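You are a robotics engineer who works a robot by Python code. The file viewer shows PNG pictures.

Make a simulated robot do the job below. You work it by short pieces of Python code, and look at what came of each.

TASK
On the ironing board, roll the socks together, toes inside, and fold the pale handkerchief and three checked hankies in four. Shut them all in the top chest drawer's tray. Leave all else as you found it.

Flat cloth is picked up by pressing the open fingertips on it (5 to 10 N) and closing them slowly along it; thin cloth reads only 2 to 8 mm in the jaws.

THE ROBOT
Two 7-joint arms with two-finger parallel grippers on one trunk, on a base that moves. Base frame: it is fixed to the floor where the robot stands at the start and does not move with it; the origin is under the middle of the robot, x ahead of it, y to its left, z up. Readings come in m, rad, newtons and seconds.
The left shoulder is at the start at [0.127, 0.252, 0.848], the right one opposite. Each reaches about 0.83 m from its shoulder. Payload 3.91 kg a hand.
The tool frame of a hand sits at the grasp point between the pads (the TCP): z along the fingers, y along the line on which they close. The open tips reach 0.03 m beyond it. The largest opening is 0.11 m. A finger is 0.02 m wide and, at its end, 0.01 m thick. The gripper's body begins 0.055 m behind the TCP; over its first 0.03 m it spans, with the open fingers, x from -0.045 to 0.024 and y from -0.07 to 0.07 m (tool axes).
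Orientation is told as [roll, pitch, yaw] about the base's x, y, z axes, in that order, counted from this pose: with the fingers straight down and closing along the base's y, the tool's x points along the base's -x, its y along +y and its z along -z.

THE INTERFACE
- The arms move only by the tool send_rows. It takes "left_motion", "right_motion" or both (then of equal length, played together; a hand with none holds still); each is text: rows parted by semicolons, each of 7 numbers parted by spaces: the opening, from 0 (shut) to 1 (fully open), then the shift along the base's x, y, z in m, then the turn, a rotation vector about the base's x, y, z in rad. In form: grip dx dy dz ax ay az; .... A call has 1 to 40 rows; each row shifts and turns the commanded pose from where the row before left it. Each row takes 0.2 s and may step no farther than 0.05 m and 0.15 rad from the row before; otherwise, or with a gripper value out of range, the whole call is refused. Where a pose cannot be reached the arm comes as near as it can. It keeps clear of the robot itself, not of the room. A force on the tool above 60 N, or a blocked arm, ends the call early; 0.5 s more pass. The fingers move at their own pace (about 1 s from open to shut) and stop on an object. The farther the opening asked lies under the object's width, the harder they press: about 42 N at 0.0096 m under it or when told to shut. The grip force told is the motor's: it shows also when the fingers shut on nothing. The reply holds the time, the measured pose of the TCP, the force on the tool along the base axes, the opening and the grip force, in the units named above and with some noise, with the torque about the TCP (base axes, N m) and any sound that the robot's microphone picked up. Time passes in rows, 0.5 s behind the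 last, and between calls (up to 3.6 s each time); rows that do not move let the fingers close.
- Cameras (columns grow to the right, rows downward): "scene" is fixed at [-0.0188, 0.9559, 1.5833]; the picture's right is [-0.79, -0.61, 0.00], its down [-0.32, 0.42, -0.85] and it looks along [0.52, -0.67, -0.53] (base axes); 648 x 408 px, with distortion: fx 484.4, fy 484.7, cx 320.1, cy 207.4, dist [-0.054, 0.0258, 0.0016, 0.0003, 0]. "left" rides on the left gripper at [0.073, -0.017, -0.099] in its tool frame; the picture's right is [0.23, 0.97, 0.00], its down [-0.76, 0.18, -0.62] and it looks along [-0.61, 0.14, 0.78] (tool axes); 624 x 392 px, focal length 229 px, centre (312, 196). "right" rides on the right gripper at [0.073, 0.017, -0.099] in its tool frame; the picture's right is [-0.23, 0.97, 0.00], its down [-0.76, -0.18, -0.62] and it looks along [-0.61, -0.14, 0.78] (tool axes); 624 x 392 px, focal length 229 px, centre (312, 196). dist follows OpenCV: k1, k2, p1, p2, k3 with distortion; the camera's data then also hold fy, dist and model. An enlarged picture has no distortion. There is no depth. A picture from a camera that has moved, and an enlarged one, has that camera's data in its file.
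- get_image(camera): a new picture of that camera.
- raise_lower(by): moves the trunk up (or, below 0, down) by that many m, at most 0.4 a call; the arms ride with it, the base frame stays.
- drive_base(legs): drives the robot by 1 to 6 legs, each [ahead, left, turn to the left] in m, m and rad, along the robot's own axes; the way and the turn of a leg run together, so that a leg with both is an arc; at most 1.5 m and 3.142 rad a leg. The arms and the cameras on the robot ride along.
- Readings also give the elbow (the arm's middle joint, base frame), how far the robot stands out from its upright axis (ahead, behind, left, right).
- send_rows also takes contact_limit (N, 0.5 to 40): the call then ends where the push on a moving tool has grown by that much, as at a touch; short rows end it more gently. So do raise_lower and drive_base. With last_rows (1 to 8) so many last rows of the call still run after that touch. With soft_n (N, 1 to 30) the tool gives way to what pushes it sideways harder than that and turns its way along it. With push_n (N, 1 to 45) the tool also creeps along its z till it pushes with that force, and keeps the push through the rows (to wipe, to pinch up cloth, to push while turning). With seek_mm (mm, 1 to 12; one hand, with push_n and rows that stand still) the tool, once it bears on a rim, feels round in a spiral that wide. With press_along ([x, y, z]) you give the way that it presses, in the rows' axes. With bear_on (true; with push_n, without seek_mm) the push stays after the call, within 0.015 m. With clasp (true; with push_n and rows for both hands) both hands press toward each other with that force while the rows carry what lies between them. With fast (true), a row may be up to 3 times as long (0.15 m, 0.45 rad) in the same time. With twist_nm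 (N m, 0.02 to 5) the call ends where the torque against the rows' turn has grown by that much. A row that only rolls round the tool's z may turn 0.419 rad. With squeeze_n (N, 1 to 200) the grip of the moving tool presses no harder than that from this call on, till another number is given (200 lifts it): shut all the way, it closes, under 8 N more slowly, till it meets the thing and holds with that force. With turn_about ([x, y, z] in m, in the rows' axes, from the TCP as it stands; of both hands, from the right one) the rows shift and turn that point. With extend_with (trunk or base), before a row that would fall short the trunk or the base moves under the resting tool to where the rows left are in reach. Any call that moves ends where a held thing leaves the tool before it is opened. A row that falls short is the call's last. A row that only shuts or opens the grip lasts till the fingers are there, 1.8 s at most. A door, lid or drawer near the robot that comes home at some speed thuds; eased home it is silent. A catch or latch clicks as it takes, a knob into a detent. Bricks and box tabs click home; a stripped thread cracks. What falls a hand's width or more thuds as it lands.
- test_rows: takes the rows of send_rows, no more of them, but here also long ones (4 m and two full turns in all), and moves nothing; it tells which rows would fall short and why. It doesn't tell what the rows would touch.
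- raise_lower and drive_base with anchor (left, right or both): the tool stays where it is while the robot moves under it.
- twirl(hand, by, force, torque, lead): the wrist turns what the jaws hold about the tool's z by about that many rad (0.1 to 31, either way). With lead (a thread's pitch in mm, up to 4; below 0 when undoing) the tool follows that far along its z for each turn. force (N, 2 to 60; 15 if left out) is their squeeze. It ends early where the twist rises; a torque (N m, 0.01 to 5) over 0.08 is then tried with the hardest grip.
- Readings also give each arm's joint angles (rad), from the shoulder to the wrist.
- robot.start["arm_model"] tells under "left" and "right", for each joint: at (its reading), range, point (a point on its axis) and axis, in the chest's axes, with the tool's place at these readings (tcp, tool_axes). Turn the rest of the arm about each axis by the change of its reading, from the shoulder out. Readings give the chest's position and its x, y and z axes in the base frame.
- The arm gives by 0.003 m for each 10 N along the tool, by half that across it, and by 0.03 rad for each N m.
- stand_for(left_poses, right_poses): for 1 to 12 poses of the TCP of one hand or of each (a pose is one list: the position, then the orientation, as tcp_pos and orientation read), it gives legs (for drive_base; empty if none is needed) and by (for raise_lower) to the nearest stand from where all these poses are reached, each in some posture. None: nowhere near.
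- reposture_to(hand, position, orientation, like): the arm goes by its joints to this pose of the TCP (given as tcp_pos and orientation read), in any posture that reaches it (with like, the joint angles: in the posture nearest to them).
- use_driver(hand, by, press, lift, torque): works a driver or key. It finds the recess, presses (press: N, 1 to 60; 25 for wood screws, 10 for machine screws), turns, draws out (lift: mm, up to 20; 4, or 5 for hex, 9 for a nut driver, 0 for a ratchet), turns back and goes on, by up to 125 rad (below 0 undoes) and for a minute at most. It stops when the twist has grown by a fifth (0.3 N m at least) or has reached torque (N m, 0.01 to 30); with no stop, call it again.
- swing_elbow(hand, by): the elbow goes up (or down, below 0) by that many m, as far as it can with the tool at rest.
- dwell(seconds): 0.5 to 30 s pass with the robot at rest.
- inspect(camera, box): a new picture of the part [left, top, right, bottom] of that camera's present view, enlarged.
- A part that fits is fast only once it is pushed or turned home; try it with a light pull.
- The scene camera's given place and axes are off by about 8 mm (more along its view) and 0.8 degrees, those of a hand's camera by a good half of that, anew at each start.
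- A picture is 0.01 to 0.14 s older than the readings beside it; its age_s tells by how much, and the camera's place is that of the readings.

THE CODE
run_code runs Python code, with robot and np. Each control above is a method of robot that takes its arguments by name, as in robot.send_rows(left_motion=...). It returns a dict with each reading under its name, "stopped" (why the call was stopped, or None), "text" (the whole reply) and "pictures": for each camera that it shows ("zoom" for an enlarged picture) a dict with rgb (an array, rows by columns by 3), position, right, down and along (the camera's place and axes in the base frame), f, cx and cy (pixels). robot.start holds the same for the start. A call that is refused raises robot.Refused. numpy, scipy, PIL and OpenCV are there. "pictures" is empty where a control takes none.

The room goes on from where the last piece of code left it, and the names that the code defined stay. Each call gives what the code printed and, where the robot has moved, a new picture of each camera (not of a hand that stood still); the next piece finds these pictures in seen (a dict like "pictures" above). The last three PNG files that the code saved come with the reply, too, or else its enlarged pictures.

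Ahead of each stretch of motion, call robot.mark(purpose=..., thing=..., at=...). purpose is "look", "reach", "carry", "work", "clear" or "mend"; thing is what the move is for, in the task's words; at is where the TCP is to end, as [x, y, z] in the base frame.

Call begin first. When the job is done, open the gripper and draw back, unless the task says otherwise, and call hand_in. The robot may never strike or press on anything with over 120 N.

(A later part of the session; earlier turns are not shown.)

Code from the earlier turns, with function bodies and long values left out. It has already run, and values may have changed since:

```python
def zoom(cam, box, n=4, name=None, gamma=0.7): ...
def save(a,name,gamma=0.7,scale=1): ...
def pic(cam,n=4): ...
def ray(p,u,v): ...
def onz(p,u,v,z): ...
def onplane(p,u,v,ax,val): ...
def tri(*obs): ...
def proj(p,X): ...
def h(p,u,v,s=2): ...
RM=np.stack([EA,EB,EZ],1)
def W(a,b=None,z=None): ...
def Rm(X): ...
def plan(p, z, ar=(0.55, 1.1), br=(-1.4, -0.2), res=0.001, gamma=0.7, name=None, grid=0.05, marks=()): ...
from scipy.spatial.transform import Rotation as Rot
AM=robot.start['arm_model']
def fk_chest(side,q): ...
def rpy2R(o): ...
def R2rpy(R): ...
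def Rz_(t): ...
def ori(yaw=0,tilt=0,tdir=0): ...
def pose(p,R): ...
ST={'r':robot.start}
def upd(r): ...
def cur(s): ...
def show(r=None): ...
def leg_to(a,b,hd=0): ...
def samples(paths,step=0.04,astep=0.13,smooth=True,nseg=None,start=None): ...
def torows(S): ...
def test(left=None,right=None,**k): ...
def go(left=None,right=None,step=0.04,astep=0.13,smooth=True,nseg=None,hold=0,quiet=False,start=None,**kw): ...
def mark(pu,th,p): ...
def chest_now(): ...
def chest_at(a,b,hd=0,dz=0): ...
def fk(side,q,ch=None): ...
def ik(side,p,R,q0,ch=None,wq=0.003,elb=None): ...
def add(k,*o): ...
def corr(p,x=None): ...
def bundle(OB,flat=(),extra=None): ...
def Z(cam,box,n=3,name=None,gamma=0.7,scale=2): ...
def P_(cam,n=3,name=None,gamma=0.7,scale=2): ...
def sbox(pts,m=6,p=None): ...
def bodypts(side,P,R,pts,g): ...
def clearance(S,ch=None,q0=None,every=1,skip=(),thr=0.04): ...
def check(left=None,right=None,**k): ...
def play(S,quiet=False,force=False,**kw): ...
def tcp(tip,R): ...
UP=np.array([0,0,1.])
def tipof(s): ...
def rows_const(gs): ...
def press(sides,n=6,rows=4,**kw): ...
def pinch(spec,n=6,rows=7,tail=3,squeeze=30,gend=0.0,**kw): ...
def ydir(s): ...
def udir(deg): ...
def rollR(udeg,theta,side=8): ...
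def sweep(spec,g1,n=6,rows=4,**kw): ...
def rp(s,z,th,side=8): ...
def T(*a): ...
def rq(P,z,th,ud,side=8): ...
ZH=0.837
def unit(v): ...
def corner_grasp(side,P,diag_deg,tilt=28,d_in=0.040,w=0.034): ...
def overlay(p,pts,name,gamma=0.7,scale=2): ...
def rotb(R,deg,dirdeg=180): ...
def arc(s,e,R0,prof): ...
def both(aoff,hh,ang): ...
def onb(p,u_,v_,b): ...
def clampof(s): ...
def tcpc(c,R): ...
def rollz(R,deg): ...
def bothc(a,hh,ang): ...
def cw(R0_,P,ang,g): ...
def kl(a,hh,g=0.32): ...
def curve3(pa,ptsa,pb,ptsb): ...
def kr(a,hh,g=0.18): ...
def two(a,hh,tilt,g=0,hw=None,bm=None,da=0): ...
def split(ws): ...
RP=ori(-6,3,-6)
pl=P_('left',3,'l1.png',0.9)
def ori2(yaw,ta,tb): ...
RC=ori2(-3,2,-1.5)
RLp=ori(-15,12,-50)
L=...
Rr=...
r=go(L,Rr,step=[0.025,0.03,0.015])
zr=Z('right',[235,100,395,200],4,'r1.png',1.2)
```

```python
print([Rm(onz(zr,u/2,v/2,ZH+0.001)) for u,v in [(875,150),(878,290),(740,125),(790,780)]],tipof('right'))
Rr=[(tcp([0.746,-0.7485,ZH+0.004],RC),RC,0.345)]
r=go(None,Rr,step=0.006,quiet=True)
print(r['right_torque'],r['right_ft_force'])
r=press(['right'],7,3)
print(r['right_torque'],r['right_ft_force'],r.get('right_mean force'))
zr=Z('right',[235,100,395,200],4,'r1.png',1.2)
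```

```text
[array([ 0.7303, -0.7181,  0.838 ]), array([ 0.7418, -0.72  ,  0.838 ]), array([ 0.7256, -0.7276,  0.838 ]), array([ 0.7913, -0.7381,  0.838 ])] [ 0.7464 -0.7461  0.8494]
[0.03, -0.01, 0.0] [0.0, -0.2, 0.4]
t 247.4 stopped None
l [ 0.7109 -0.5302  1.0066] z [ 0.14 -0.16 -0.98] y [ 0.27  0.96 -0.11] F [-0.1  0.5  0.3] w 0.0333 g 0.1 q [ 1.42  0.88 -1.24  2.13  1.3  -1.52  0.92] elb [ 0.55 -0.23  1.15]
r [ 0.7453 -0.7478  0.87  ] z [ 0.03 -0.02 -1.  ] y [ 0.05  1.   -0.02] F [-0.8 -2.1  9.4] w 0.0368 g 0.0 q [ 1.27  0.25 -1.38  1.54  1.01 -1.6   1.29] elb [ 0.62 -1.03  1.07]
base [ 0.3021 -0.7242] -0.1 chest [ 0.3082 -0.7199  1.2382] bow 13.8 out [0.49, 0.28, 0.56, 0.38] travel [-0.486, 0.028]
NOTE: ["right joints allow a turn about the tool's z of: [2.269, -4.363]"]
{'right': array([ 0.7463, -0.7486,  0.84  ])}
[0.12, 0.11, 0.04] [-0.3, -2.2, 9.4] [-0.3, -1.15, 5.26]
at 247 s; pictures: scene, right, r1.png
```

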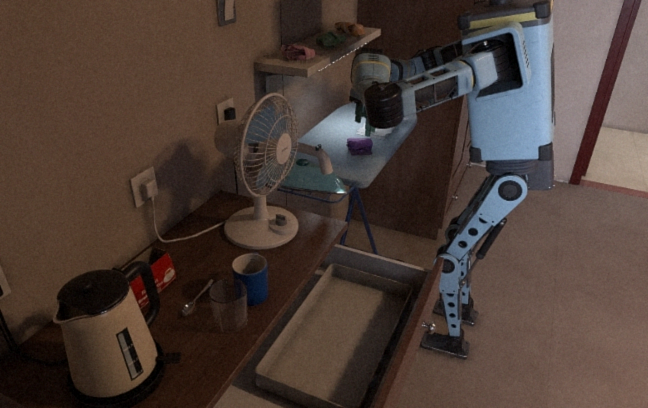

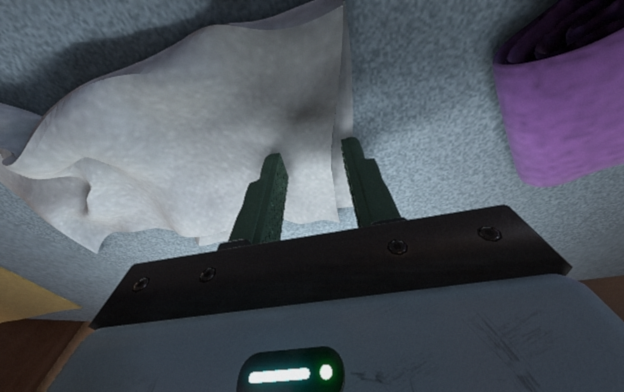

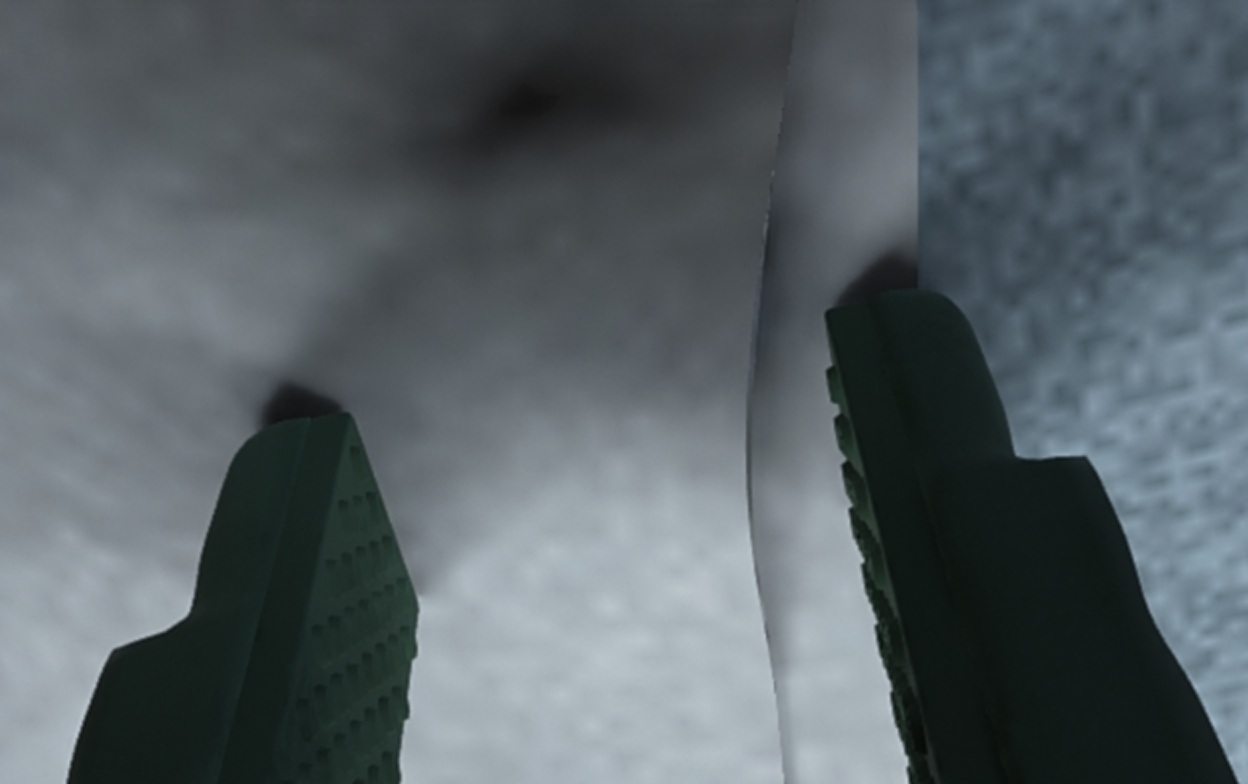

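```python
def loadb(r,s,t0):
    F=Rm(np.array(r[s+'_ft_force']));t=Rm(np.array(r[s+'_torque'])-np.array(t0))
    return (t[0]-0.03*F[1])/F[2],F
t0=[0.02,-0.02,0]
RC2=ori2(-3,2,-0.7)
tp=tipof('right')
mark('work','pale handkerchief',tp)
r=go(None,[(tcp(tp+[0,-0.0005,0],RC2),RC2,0.33),(tcp(tp+[-0.0003,-0.006,0],RC2),RC2,0.23)],nseg=[1,3],push_n=7,press_along=[0,0,-1],squeeze_n=30)
print(loadb(r,'right',t0),tipof('right'))
zr=Z('right',[235,100,395,200],4,'r1.png',1.2)
zl=Z('left',[120,60,240,160],4,'l1.png',1.2)
```

```text
t 248.7 stopped None
l [ 0.711  -0.5297  1.0063] z [ 0.14 -0.16 -0.98] y [ 0.27  0.96 -0.12] F [0.1 0.4 0.2] w 0.0333 g 0.0 q [ 1.42  0.88 -1.24  2.14  1.3  -1.52  0.93] elb [ 0.55 -0.23  1.15]
r [ 0.7446 -0.7523  0.8698] z [ 0.04 -0.01 -1.  ] y [ 0.05  1.   -0.01] F [0.2 2.7 6. ] w 0.0256 g 1.6 q [ 1.26  0.27 -1.38  1.57  1.01 -1.6   1.29] elb [ 0.61 -1.03  1.07]
base [ 0.3022 -0.7241] -0.1 chest [ 0.3087 -0.7194  1.2381] bow 13.9 out [0.49, 0.28, 0.56, 0.38] travel [-0.486, 0.028]
NOTE: ["right joints allow a turn about the tool's z of: [2.443, -4.363]"]
(np.float64(0.0012622950000469406), array([0.2176, 2.7208, 6.    ])) [ 0.7457 -0.7526  0.8398]
at 249 s; pictures: scene, right, r1.png, l1.png
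```

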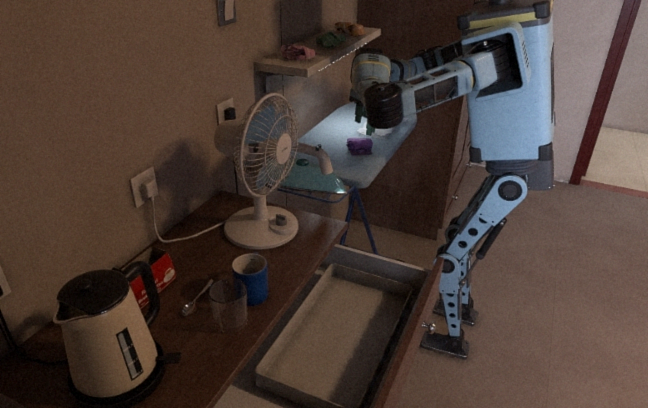

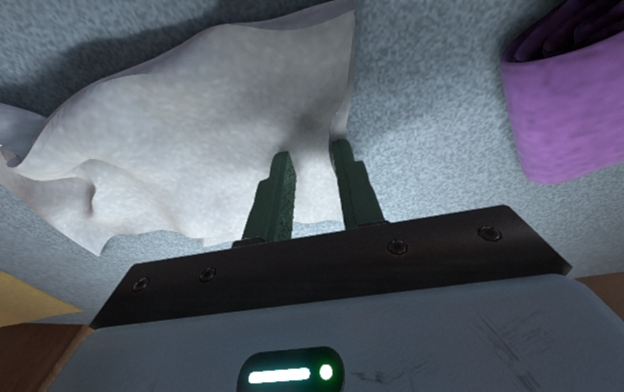

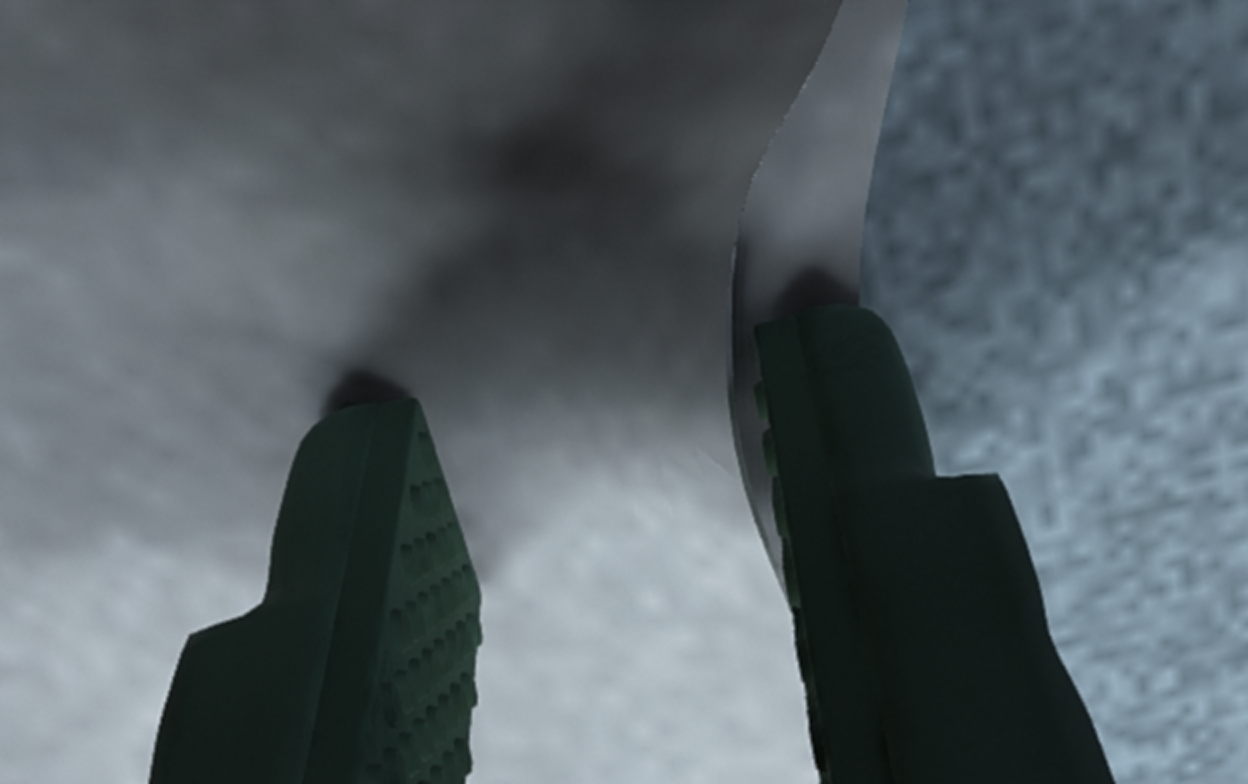

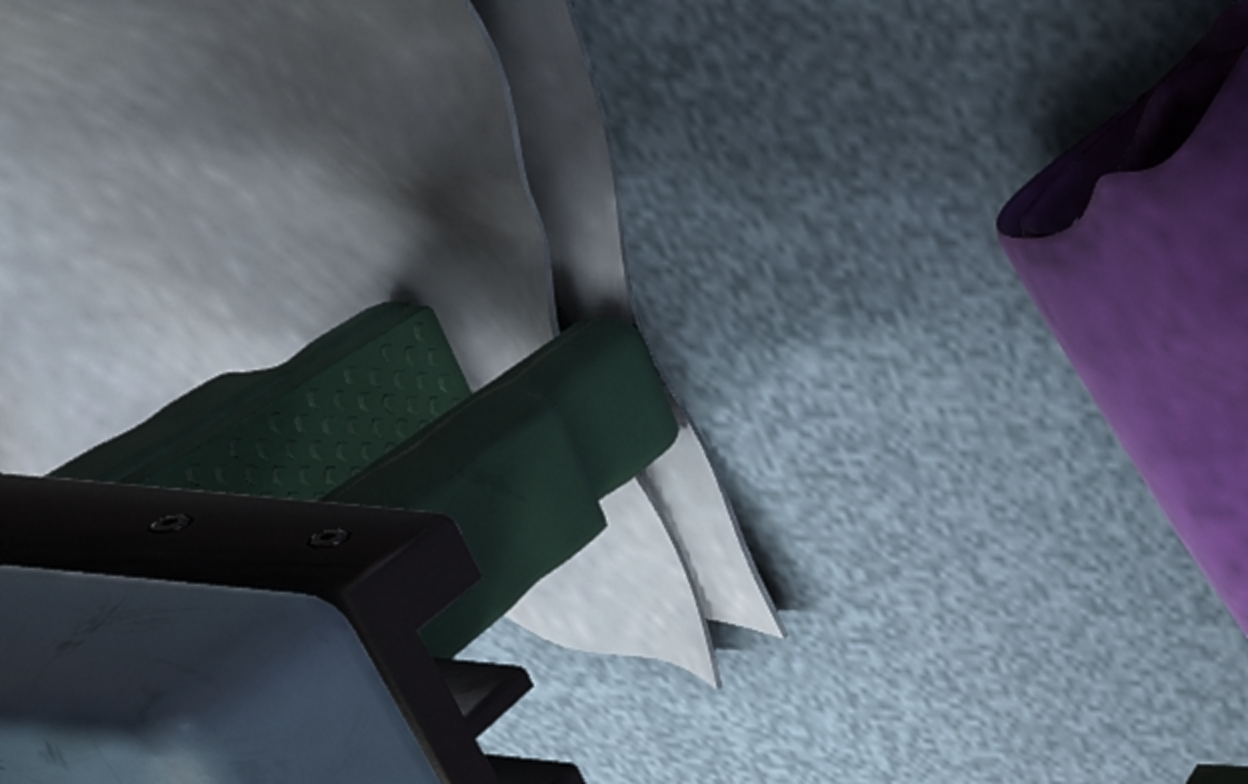

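```python
RC3=ori2(-3,2,-1.6)
tp=tipof('right')
r=go(None,[(tcp(tp+[-0.0005,-0.010,0],RC3),RC3,0.045),(None,None,0.0)],nseg=[4,1],hold=1,push_n=7,press_along=[0,0,-1],squeeze_n=30)
print(loadb(r,'right',t0),tipof('right'))
zr=Z('right',[200,70,420,208],4,'r1.png',1.2)
zl=Z('left',[100,40,240,160],4,'l1.png',1.2)
```

```text
t 250.5 stopped None
l [ 0.711  -0.5297  1.0063] z [ 0.14 -0.16 -0.98] y [ 0.27  0.96 -0.12] F [-0.3  0.5  0.2] w 0.0333 g 0.0 q [ 1.42  0.88 -1.24  2.14  1.3  -1.52  0.93] elb [ 0.55 -0.23  1.15]
r [ 0.7438 -0.7614  0.8698] z [ 0.03 -0.02 -1.  ] y [ 0.05  1.   -0.02] F [0.1 2.6 5.8] w 0.0019 g 25.7 q [ 1.26  0.3  -1.38  1.58  1.01 -1.61  1.29] elb [ 0.61 -1.04  1.07]
base [ 0.3022 -0.7241] -0.1 chest [ 0.3087 -0.7193  1.238 ] bow 13.9 out [0.49, 0.28, 0.56, 0.39] travel [-0.486, 0.028]
NOTE: ["right joints allow a turn about the tool's z of: [2.443, -4.363]"]
(np.float64(-0.003346392226198501), array([0.0977, 2.6458, 5.8   ])) [ 0.7448 -0.7622  0.8398]
at 251 s; pictures: scene, right, r1.png, l1.png
```

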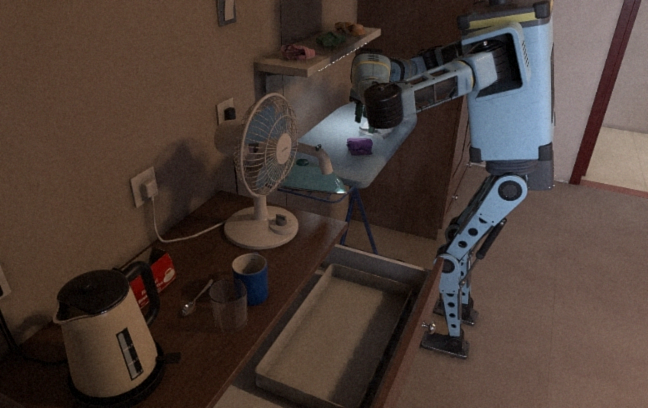

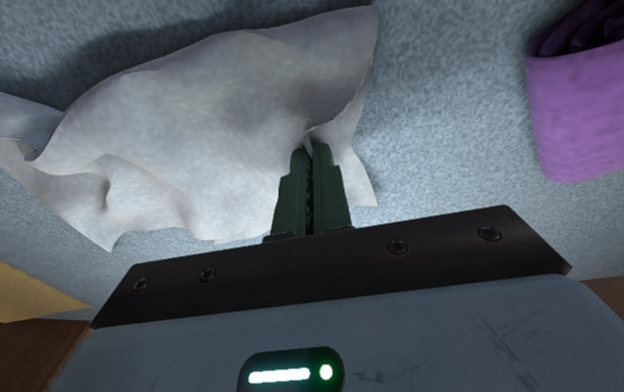

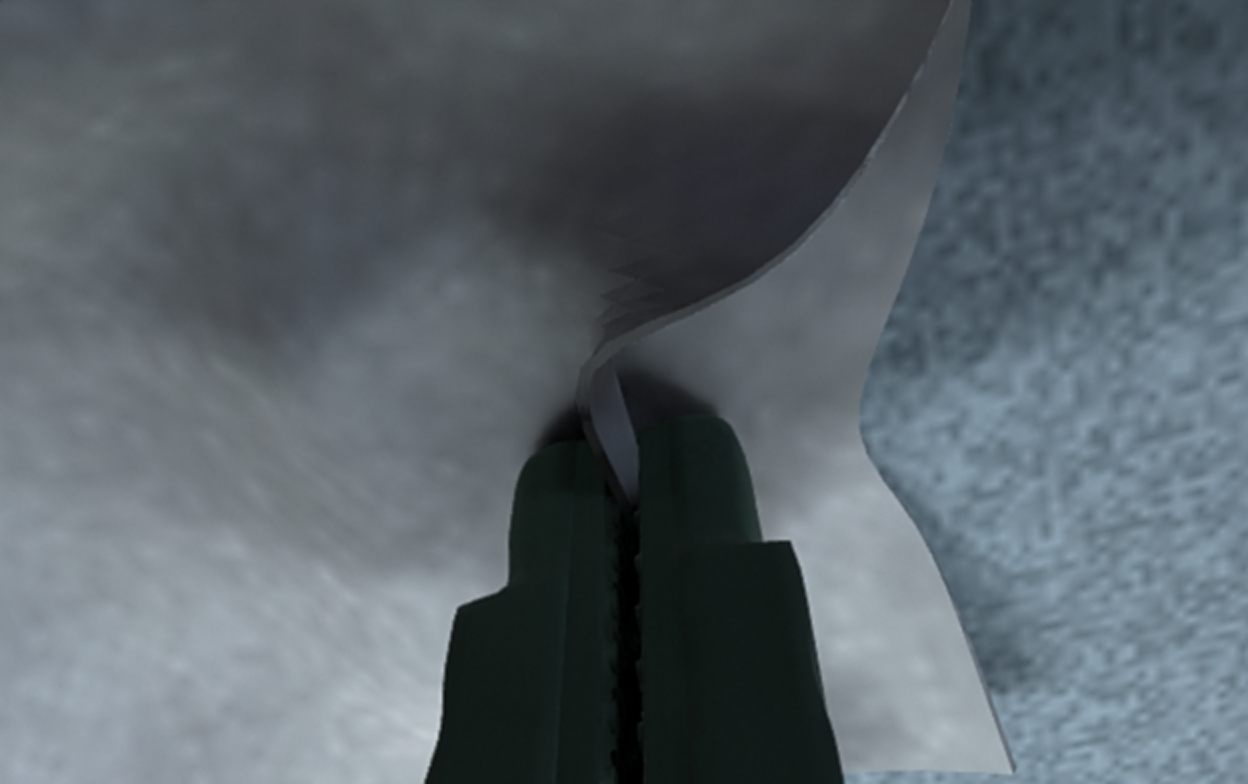

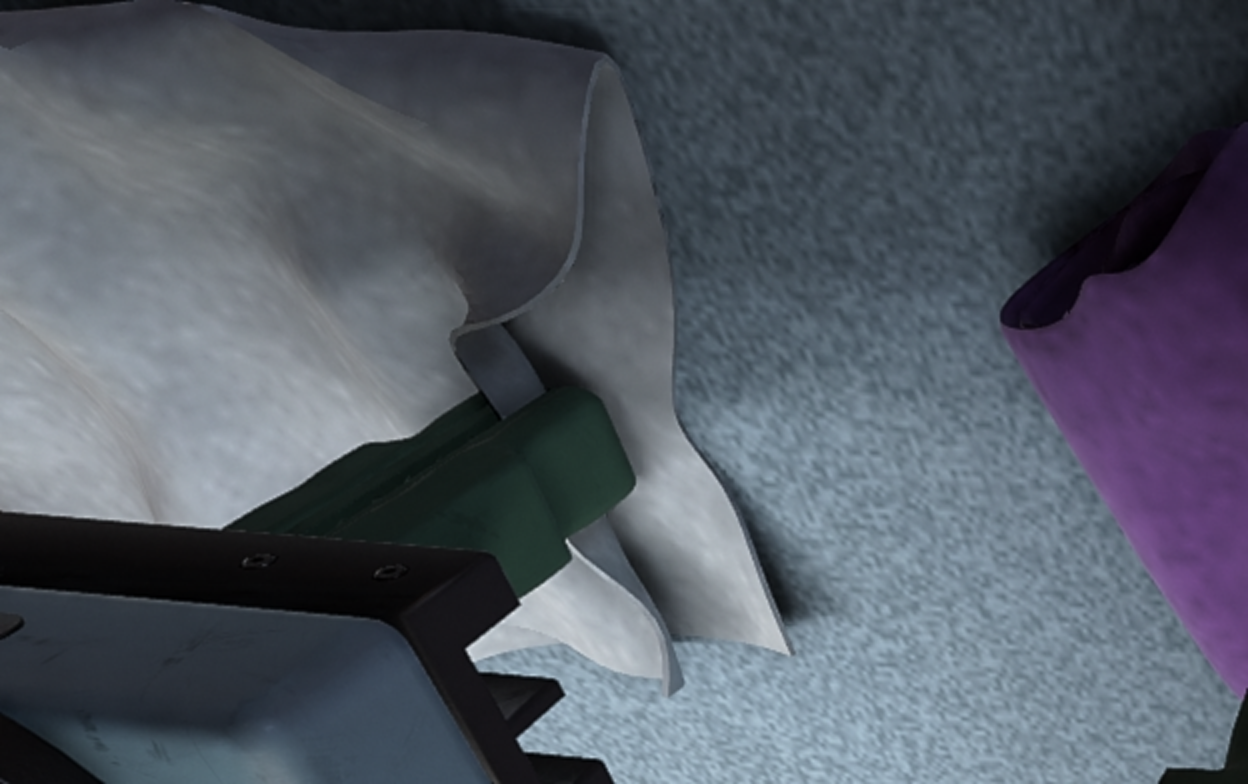

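```python
R_=ori2(-3,3,3)
Rr=[(tcp([0.745,-0.768,ZH+0.045],R_),R_,0)]
mark('work','pale handkerchief',Rr[-1][0])
r=go(None,Rr,step=0.015)
zr=Z('right',[180,50,440,213],4,'r1.png',1.2)
zl=Z('left',[90,30,240,160],4,'l1.png',1.2)
```

```text
t 251.5 stopped None
l [ 0.7111 -0.5303  1.0067] z [ 0.14 -0.16 -0.98] y [ 0.27  0.96 -0.11] F [-0.1  0.4  0.3] w 0.0333 g 0.1 q [ 1.42  0.88 -1.24  2.14  1.3  -1.52  0.93] elb [ 0.55 -0.23  1.15]
r [ 0.7431 -0.7725  0.9092] z [ 0.06  0.05 -1.  ] y [0.05 1.   0.05] F [ 0.1 -0.   0.4] w 0.0019 g 26.1 q [ 1.28  0.37 -1.31  1.71  1.05 -1.62  1.3 ] elb [ 0.61 -1.06  1.08]
base [ 0.3022 -0.7241] -0.1 chest [ 0.3089 -0.7199  1.2381] bow 13.9 out [0.49, 0.28, 0.56, 0.41] travel [-0.486, 0.028]
NOTE: ["right joints allow a turn about the tool's z of: [2.094, -4.363]"]
at 252 s; pictures: scene, right, r1.png, l1.png
```

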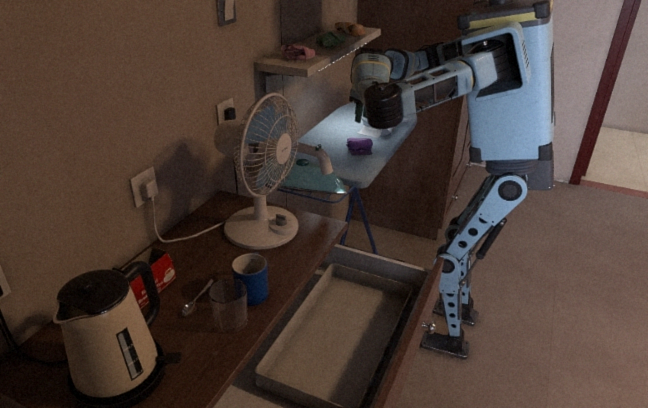

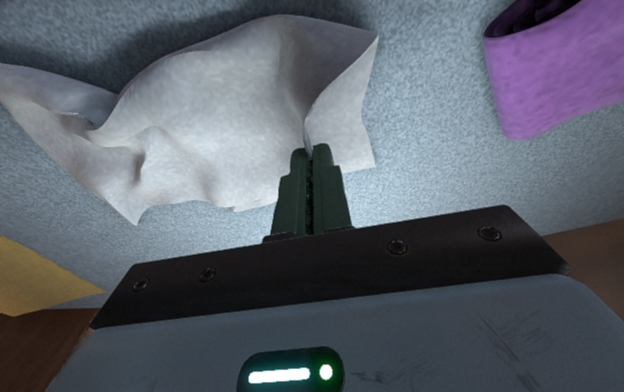

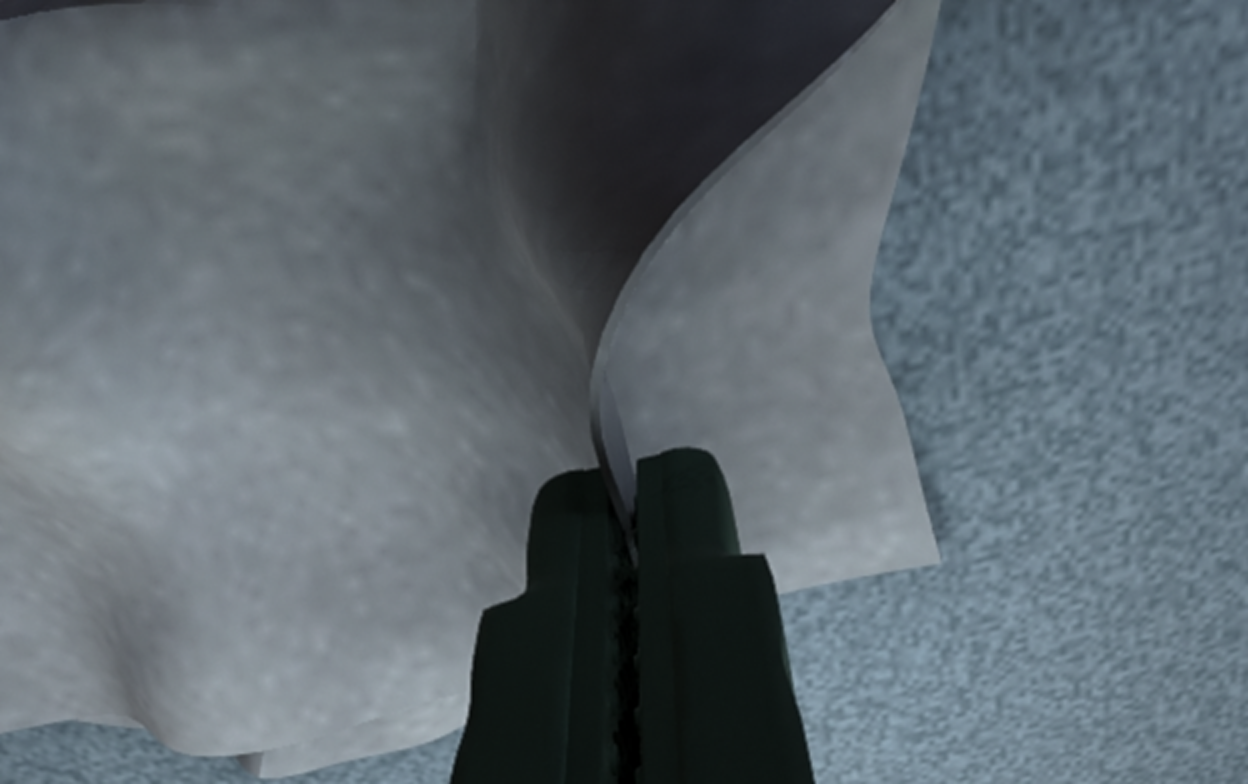

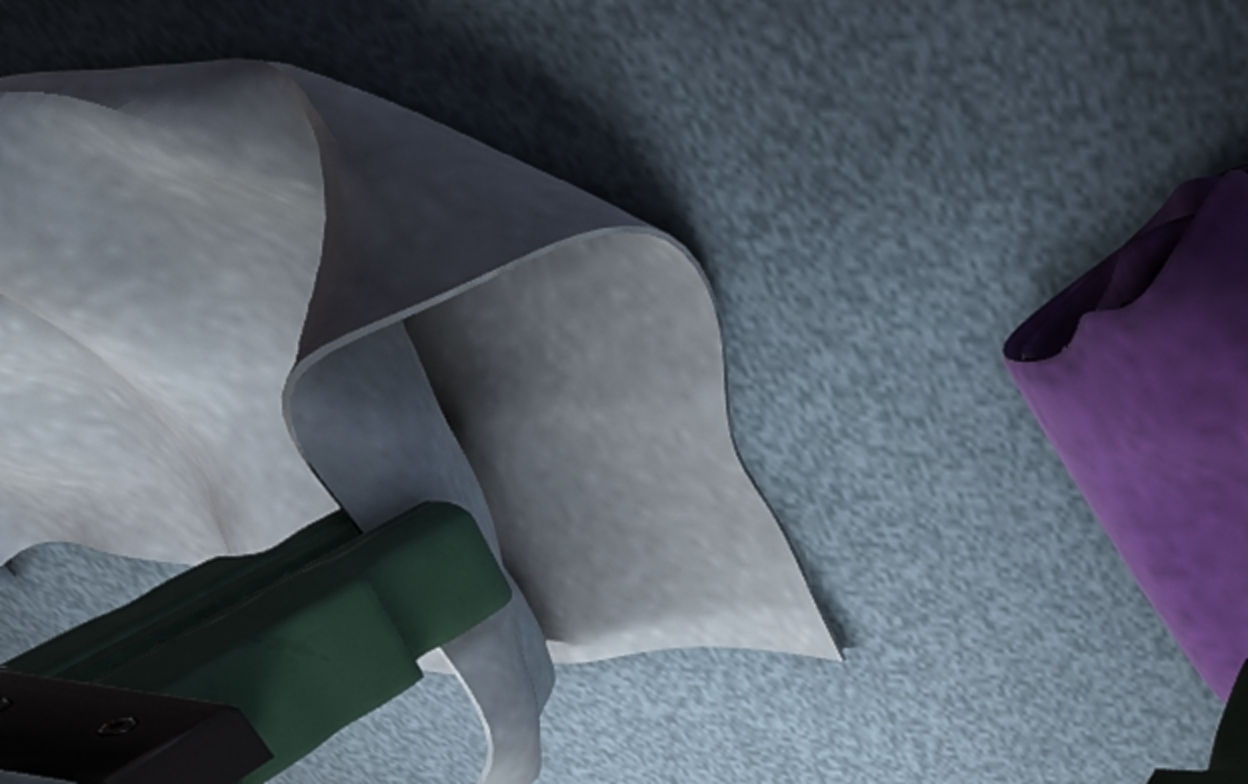

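```python
z1=Z('scene',[275,35,325,67],8,'s1.png',0.6)
z2=Z('scene',[310,17,370,55],8,'s2.png',0.6)
```

```text
at 252 s; pictures: s1.png, s2.png
```

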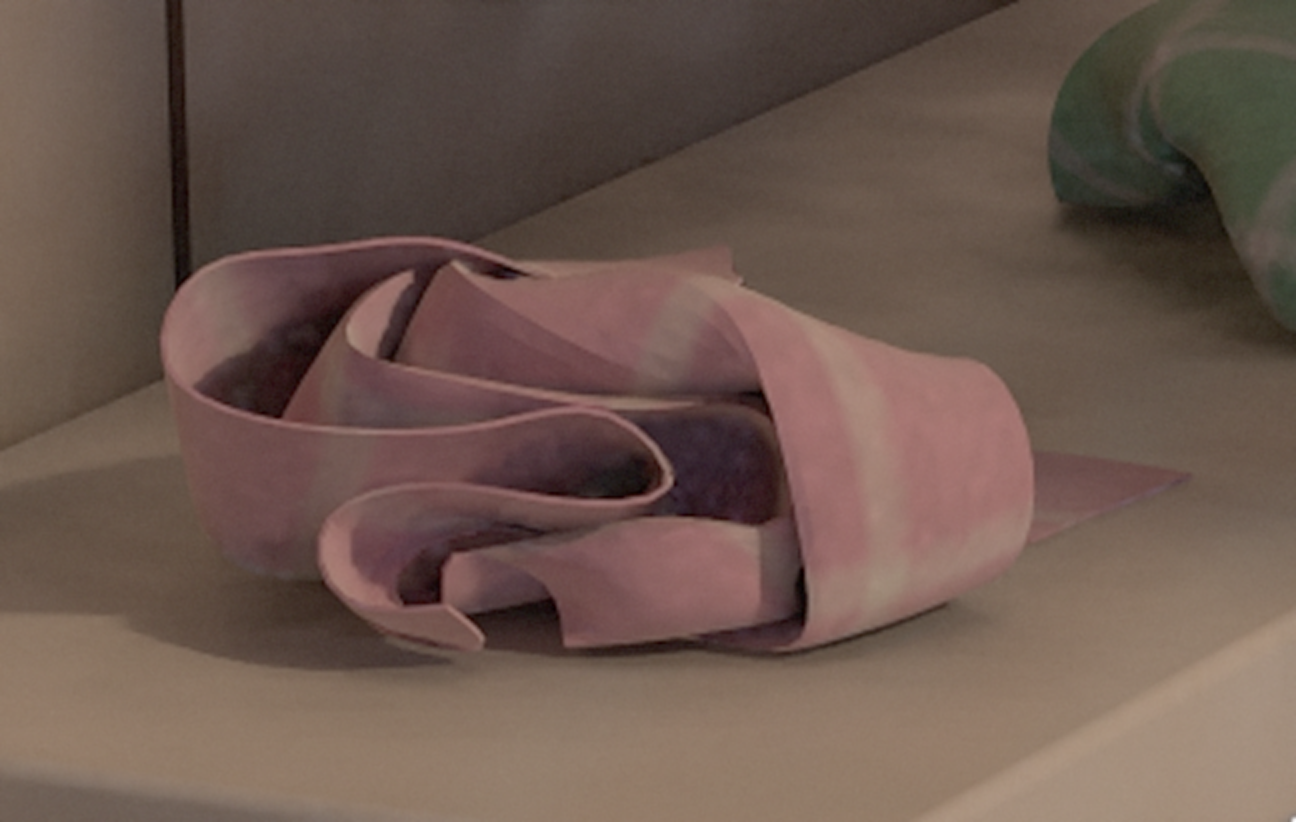

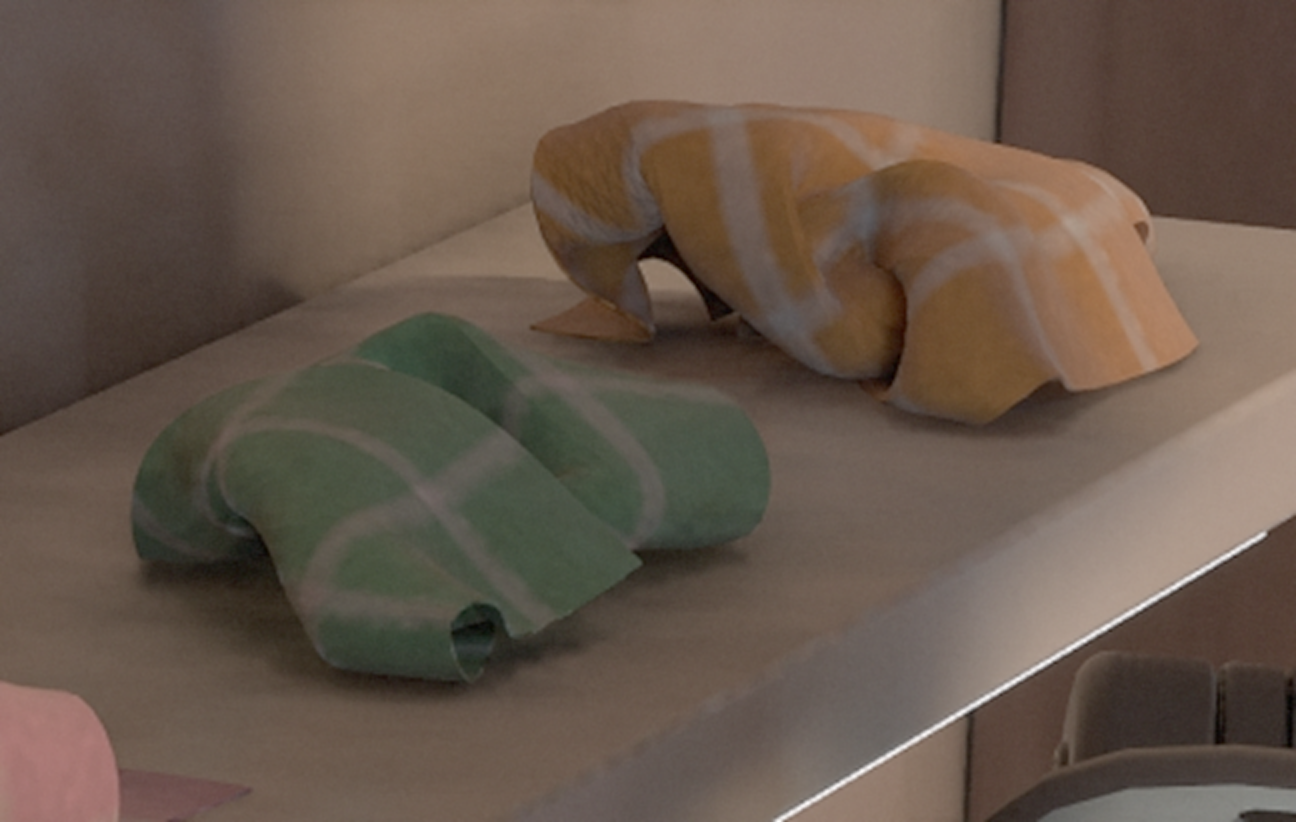

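```python
def rota(R,deg,ax=(1,0,0)):
    return Rot.from_rotvec(W(np.array(ax,float))*np.radians(deg)).as_matrix()@R
def oriv(z,y):
    z=np.array(z,float);z/=np.linalg.norm(z);y=np.array(y,float);y-=z*(y@z);y/=np.linalg.norm(y)
    return RM@np.stack([np.cross(y,z),y,z],1)
def Rgl(g,l,flip=False):
    R=rota(ori(0,g,0),l)
    return R@Rz_(np.pi) if flip else R
def margin(s,q):
    rg=np.array(AM[s]['range']);m=np.minimum(q-rg[:,0],rg[:,1]-q);return round(float(m.min()),2),int(m.argmin())+1
def study(W_,ch,q0=None,pr=True):
    """W_: {side:[(p,R,g)]} model run through the poses"""
    st={s:(w[0][0],w[0][1]) for s,w in W_.items()}
    S=samples({s:w[1:] for s,w in W_.items()},0.04,0.2,start=st)
    qq={}
    for s in S:
        q=np.array(ST['r'][s+'_joint angles']) if not(q0 and s in q0) else np.array(q0[s])
        for k in range(3): q,e,ea,pts=ik(s,S[s][0][0],S[s][0][1],q,ch,wq=0.001,elb=1.08)
        qq[s]=q.copy();mm=(9,0);
        for p,R,g in S[s]:
            q,e,ea,pts=ik(s,p,R,q,ch);mm=min(mm,margin(s,q))
        print(s,'q0',qq[s].round(2),'margin',mm)
    clearance(S,ch,qq,skip=())
b0=-0.87
prof=[(0,0.275,40),(0.03,0.235,35),(0.11,0.16,25),(0.19,0.09,15),(0.13,0.08,35),(0.07,0.05,48),(0.015,0.025,52)]
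for base in [(0.15,-0.80,0),(0.2,-0.85,0),(0.2,-0.9,20),(0.12,-0.9,15)]:
    print('==',base)
    Wp={'right':[(tcp([0.793,b0+d,ZH+hh],Rgl(0,l)),Rgl(0,l),0) for d,hh,l in prof],
        'left':[(tcp([0.60,b0+d,ZH+hh],Rgl(30,l)),Rgl(30,l),0) for d,hh,l in prof]}
    study(Wp,chest_at(*base))
```

```text
== (0.15, -0.8, 0)
right q0 [ 1.53 -0.05 -0.02  0.74  0.74 -1.88  0.35] margin (0.0, 2)
left q0 [ 2.08 -0.37 -1.76  1.28  1.33 -2.01  1.32] margin (0.0, 2)
right ik err 0.0469 q [ 1.36 -0.   -0.27  0.19  1.18 -1.33 -0.18] elb [ 0.49 -1.04  1.11]
left ik err 0.0163 q [ 1.26 -0.4  -1.77  0.94  0.42 -2.01  1.1 ] elb [ 0.42 -0.7   1.07]
hands (-0.045, 'body', 'fore', 0)
near: {('right', 'shelf'): (0.027, 'body', 6), ('right', 'board'): (0.027, 'body', 14), ('left', 'board'): (0.039, 'body', 14)}
== (0.2, -0.85, 0)
right q0 [ 1.35 -0.13 -0.07  1.12  0.77 -1.98  0.56] margin (0.0, 2)
left q0 [ 2.17 -0.23 -1.78  1.65  1.49 -2.01  1.56] margin (0.0, 2)
right ik err 0.0319 q [ 1.41 -0.09 -1.12  0.03  2.04 -1.27 -0.23] elb [ 0.54 -1.04  1.12]
left ik err 0.0000 q [ 1.57 -0.4  -2.19  1.27  1.09 -1.95  1.54] elb [ 0.51 -0.74  1.14]
hands (-0.004, 'body', 'fore', 0)
near: {('right', 'shelf'): (0.012, 'wrist', 10), ('right', 'board'): (0.027, 'body', 14), ('left', 'board'): (0.039, 'body', 14)}
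== (0.2, -0.9, 20)
right q0 [ 1.2   0.43 -0.3   1.56  1.23 -1.81  1.  ] margin (0.2, 6)
left q0 [ 2.07 -0.37 -1.66  1.58  1.22 -2.01  1.29] margin (0.0, 2)
right ik err 0.0000 q [ 0.76  0.39 -0.3   1.3   1.28 -1.27  0.46] elb [ 0.52 -1.17  0.98]
left ik err 0.0085 q [ 1.28 -0.4  -1.93  1.23  0.42 -2.01  1.09] elb [ 0.42 -0.71  1.07]
hands (0.061, 'wrist', 'elbow', 14)
near: {('right', 'shelf'): (0.022, 'wrist', 9), ('right', 'board'): (0.027, 'body', 14), ('left', 'board'): (0.039, 'body', 14)}
== (0.12, -0.9, 15)
right q0 [ 1.44  0.06  0.02  0.95  0.72 -1.88  0.53] margin (0.1, 2)
left q0 [ 1.94 -0.32 -1.61  1.34  0.99 -2.01  1.05] margin (0.0, 2)
right ik err 0.0597 q [ 1.22  0.05  0.14  0.46  0.83 -1.36 -0.02] elb [ 0.5  -1.08  1.07]
left ik err 0.0049 q [ 1.13 -0.4  -1.6   0.94  0.02 -1.89  0.8 ] elb [ 0.34 -0.74  1.05]
hands (-0.009, 'body', 'fore', 0)
near: {('right', 'shelf'): (0.027, 'body', 6), ('right', 'board'): (0.027, 'body', 14), ('left', 'board'): (0.039, 'body', 14)}
at 252 s; pictures: none, as the robot has not moved
```

```python
prof=[(0,0.275),(0.03,0.235),(0.11,0.16),(0.19,0.09),(0.13,0.08),(0.07,0.055),(0.02,0.03)]
for base,b0,far,near in [((0.22,-0.85,15),-0.87,(0.80,5,30),(0.60,45,-10)),((0.22,-0.90,25),-0.87,(0.80,5,30),(0.60,45,-10)),((0.22,-0.90,25),-0.87,(0.845,30,20),(0.60,45,-10)),((0.2,-0.85,15),-0.87,(0.845,30,20),(0.60,45,-10)),((0.2,-0.8,0),-0.87,(0.845,35,15),(0.60,50,-10))]:
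    print('==',base,far,near)
    Wp={s:[(tcp([x[0],b0+d,ZH+hh],Rgl(*x[1:])),Rgl(*x[1:]),0) for d,hh in prof] for s,x in (('right',far),('left',near))}
    study(Wp,chest_at(*base))
```

```text
== (0.22, -0.85, 15) (0.8, 5, 30) (0.6, 45, -10)
right q0 [ 1.22  0.33 -0.28  1.61  1.04 -2.    0.96] margin (0.01, 6)
left q0 [ 1.4  -0.11 -1.22  2.12  0.48 -2.01  1.47] margin (0.0, 6)
right ik err 0.0000 q [ 0.84  0.34 -0.41  1.46  0.88 -1.5   0.7 ] elb [ 0.53 -1.12  0.98]
left ik err 0.0000 q [ 0.98  0.14 -1.57  1.95 -0.01 -1.5   1.49] elb [ 0.39 -0.52  0.99]
hands (0.1, 'body', 'fore', 14)
near: {('right', 'shelf'): (0.028, 'body', 4)}
== (0.22, -0.9, 25) (0.8, 5, 30) (0.6, 45, -10)
right q0 [ 1.17  0.51 -0.3   1.75  1.14 -1.93  1.14] margin (0.07, 6)
left q0 [ 1.29 -0.13 -1.14  2.13  0.45 -1.94  1.23] margin (0.07, 6)
right ik err 0.0000 q [ 0.77  0.5  -0.44  1.59  0.93 -1.41  0.9 ] elb [ 0.57 -1.17  0.99]
left ik err 0.0000 q [ 0.84  0.15 -1.41  1.94 -0.   -1.36  1.18] elb [ 0.3  -0.56  0.96]
hands (0.118, 'body', 'cam', 14)
near: {('right', 'shelf'): (0.028, 'body', 4)}
== (0.22, -0.9, 25) (0.845, 30, 20) (0.6, 45, -10)
right q0 [ 1.18  0.51 -0.46  1.87  0.68 -1.86  1.14] margin (0.15, 6)
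left q0 [ 1.29 -0.13 -1.14  2.13  0.45 -1.94  1.23] margin (0.07, 6)
right ik err 0.0000 q [ 0.8   0.53 -0.66  1.68  0.43 -1.28  1.18] elb [ 0.57 -1.17  0.99]
left ik err 0.0000 q [ 0.84  0.15 -1.41  1.94 -0.   -1.36  1.18] elb [ 0.3  -0.56  0.96]
hands (0.087, 'body', 'fore', 14)
near: {('right', 'shelf'): (0.024, 'body', 4)}
== (0.2, -0.85, 15) (0.845, 30, 20) (0.6, 45, -10)
right q0 [ 1.23  0.34 -0.44  1.68  0.62 -1.8   0.92] margin (0.2, 6)
left q0 [ 1.29 -0.15 -1.14  2.07  0.37 -2.01  1.3 ] margin (0.0, 6)
right ik err 0.0000 q [ 0.86  0.35 -0.6   1.49  0.45 -1.24  0.91] elb [ 0.51 -1.12  0.99]
left ik err 0.0000 q [ 0.87  0.12 -1.42  1.89 -0.05 -1.45  1.33] elb [ 0.35 -0.53  0.97]
hands (0.062, 'body', 'fore', 14)
near: {('right', 'shelf'): (0.024, 'body', 4)}
== (0.2, -0.8, 0) (0.845, 35, 15) (0.6, 50, -10)
right q0 [ 1.26  0.01 -0.41  1.49  0.36 -1.74  0.63] margin (0.08, 2)
left q0 [ 1.64  0.   -1.4   2.12  0.59 -2.01  1.84] margin (0.0, 6)
right ik err 0.0000 q [ 0.91  0.05 -0.57  1.28  0.26 -1.19  0.64] elb [ 0.45 -1.05  0.99]
left ik err 0.0000 q [ 1.25  0.13 -1.83  1.92  0.06 -1.65  1.97] elb [ 0.5  -0.53  1.05]
hands (0.009, 'body', 'fore', 14)
near: {('right', 'shelf'): (0.026, 'fing', 0)}
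at 252 s; pictures: none, as the robot has not moved
```

```python
def Rz_y(z,cam='down'):
    """tool z given; jaws level; camera side down (or up)"""
    z=np.array(z,float);z/=np.linalg.norm(z);y=np.cross(UP,z);y/=np.linalg.norm(y)
    return oriv(z,y if cam=='down' else -y)
def dirv(az,el): 
    az,el=np.radians(az),np.radians(el);return np.array([np.cos(az)*np.cos(el),np.sin(az)*np.cos(el),np.sin(el)])
Rh1=Rz_y(dirv(-15,-65));Rh2=Rz_y(dirv(-25,-45));Rh3=Rz_y(dirv(-30,-28))
Rl1=Rz_y(dirv(-40,-55));Rl2=Rz_y(dirv(-52,-25));Rl3=Rz_y(dirv(-58,0))
Rr=[(tcp([0.755,-0.81,0.98],Rh1),Rh1,0),(tcp([0.775,-0.87,1.11],Rh2),Rh2,0),(tcp([0.785,-0.90,1.22],Rh3),Rh3,0)]
L=[(tcp([0.70,-0.57,0.99],Rl1),Rl1,0.4),(tcp([0.68,-0.63,1.01],Rl2),Rl2,0.5),(tcp([0.665,-0.69,1.03],Rl3),Rl3,0.6)]
check(L,Rr)
```

```text
TEST 14 rows: every row is in reach
left ik err 0.0000 q [ 0.5   0.86 -0.92  2.35 -0.05 -0.19  0.74] elb [ 0.4  -0.23  1.01]
right ik err 0.0000 q [ 2.24  0.52 -1.69  2.2   0.98 -2.01  2.  ] elb [ 0.61 -1.11  1.35]
hands (0.113, 'body', 'body', 2)
near: {}
at 252 s; pictures: scene
```

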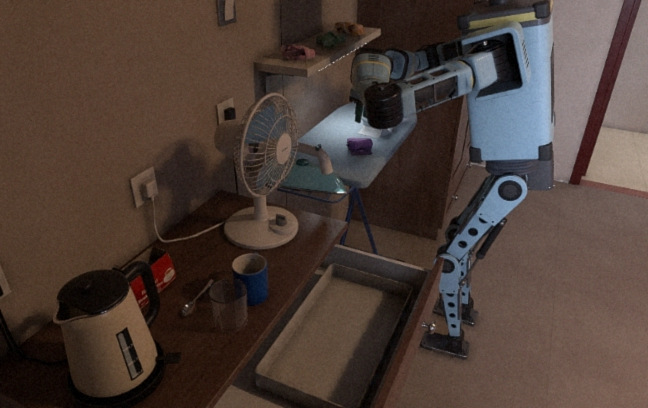

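```python
def rolled(R,deg): return R@Rz_(np.radians(deg))
Rh1=rolled(Rz_y(dirv(0,-68)),8);Rh2=rolled(Rz_y(dirv(2,-46)),18);Rh3=rolled(Rz_y(dirv(5,-28)),28)
print('camera side',(RM.T@Rh3[:,0]).round(2))
Rr=[(tcp([0.755,-0.81,0.98],Rh1),Rh1,0),(tcp([0.775,-0.855,1.11],Rh2),Rh2,0),(tcp([0.785,-0.88,1.215],Rh3),Rh3,0)]
if check(L,Rr):
    mark('mend','pale handkerchief',Rr[-1][0])
    r=go(L,Rr,step=0.03,hold=4)
    zs=Z('scene',[320,15,450,150],1,'s1.png',0.8)
    pl=P_('left',1,'l1.png',0.8);pr=P_('right',1,'r1.png',0.8)
```

```text
camera side [-0.45  0.43 -0.78]
TEST 14 rows: every row is in reach
left ik err 0.0000 q [ 0.5   0.86 -0.92  2.35 -0.05 -0.19  0.74] elb [ 0.4  -0.23  1.01]
right ik err 0.0000 q [ 1.59  0.74 -0.99  2.41  0.67 -1.77  1.7 ] elb [ 0.59 -1.18  1.19]
hands (0.119, 'body', 'body', 2)
near: {}
t 255.2 stopped None
l [ 0.649  -0.6649  1.0298] z [ 0.53 -0.85 -0.  ] y [ 0.85  0.53 -0.  ] F [-0.2  0.5  0.6] w 0.0662 g 0.1 q [ 0.53  0.87 -0.95  2.35 -0.12 -0.2   0.83] elb [ 0.41 -0.23  1.01]
r [ 0.7587 -0.8821  1.2286] z [ 0.88  0.08 -0.47] y [0.14 0.9  0.41] F [-0.  -0.1  0.4] w 0.0019 g 25.8 q [ 1.61  0.76 -1.01  2.41  0.67 -1.75  1.71] elb [ 0.59 -1.18  1.2 ]
base [ 0.3022 -0.7241] -0.1 chest [ 0.3089 -0.7197  1.238 ] bow 13.9 out [0.49, 0.28, 0.56, 0.54] travel [-0.486, 0.028]
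NOTE: ["left joints allow a turn about the tool's z of: [5.236, -3.84]", "right joints allow a turn about the tool's z of: [1.745, -5.585]"]
at 257 s; pictures: scene, right, left, s1.png, l1.png, r1.png
```

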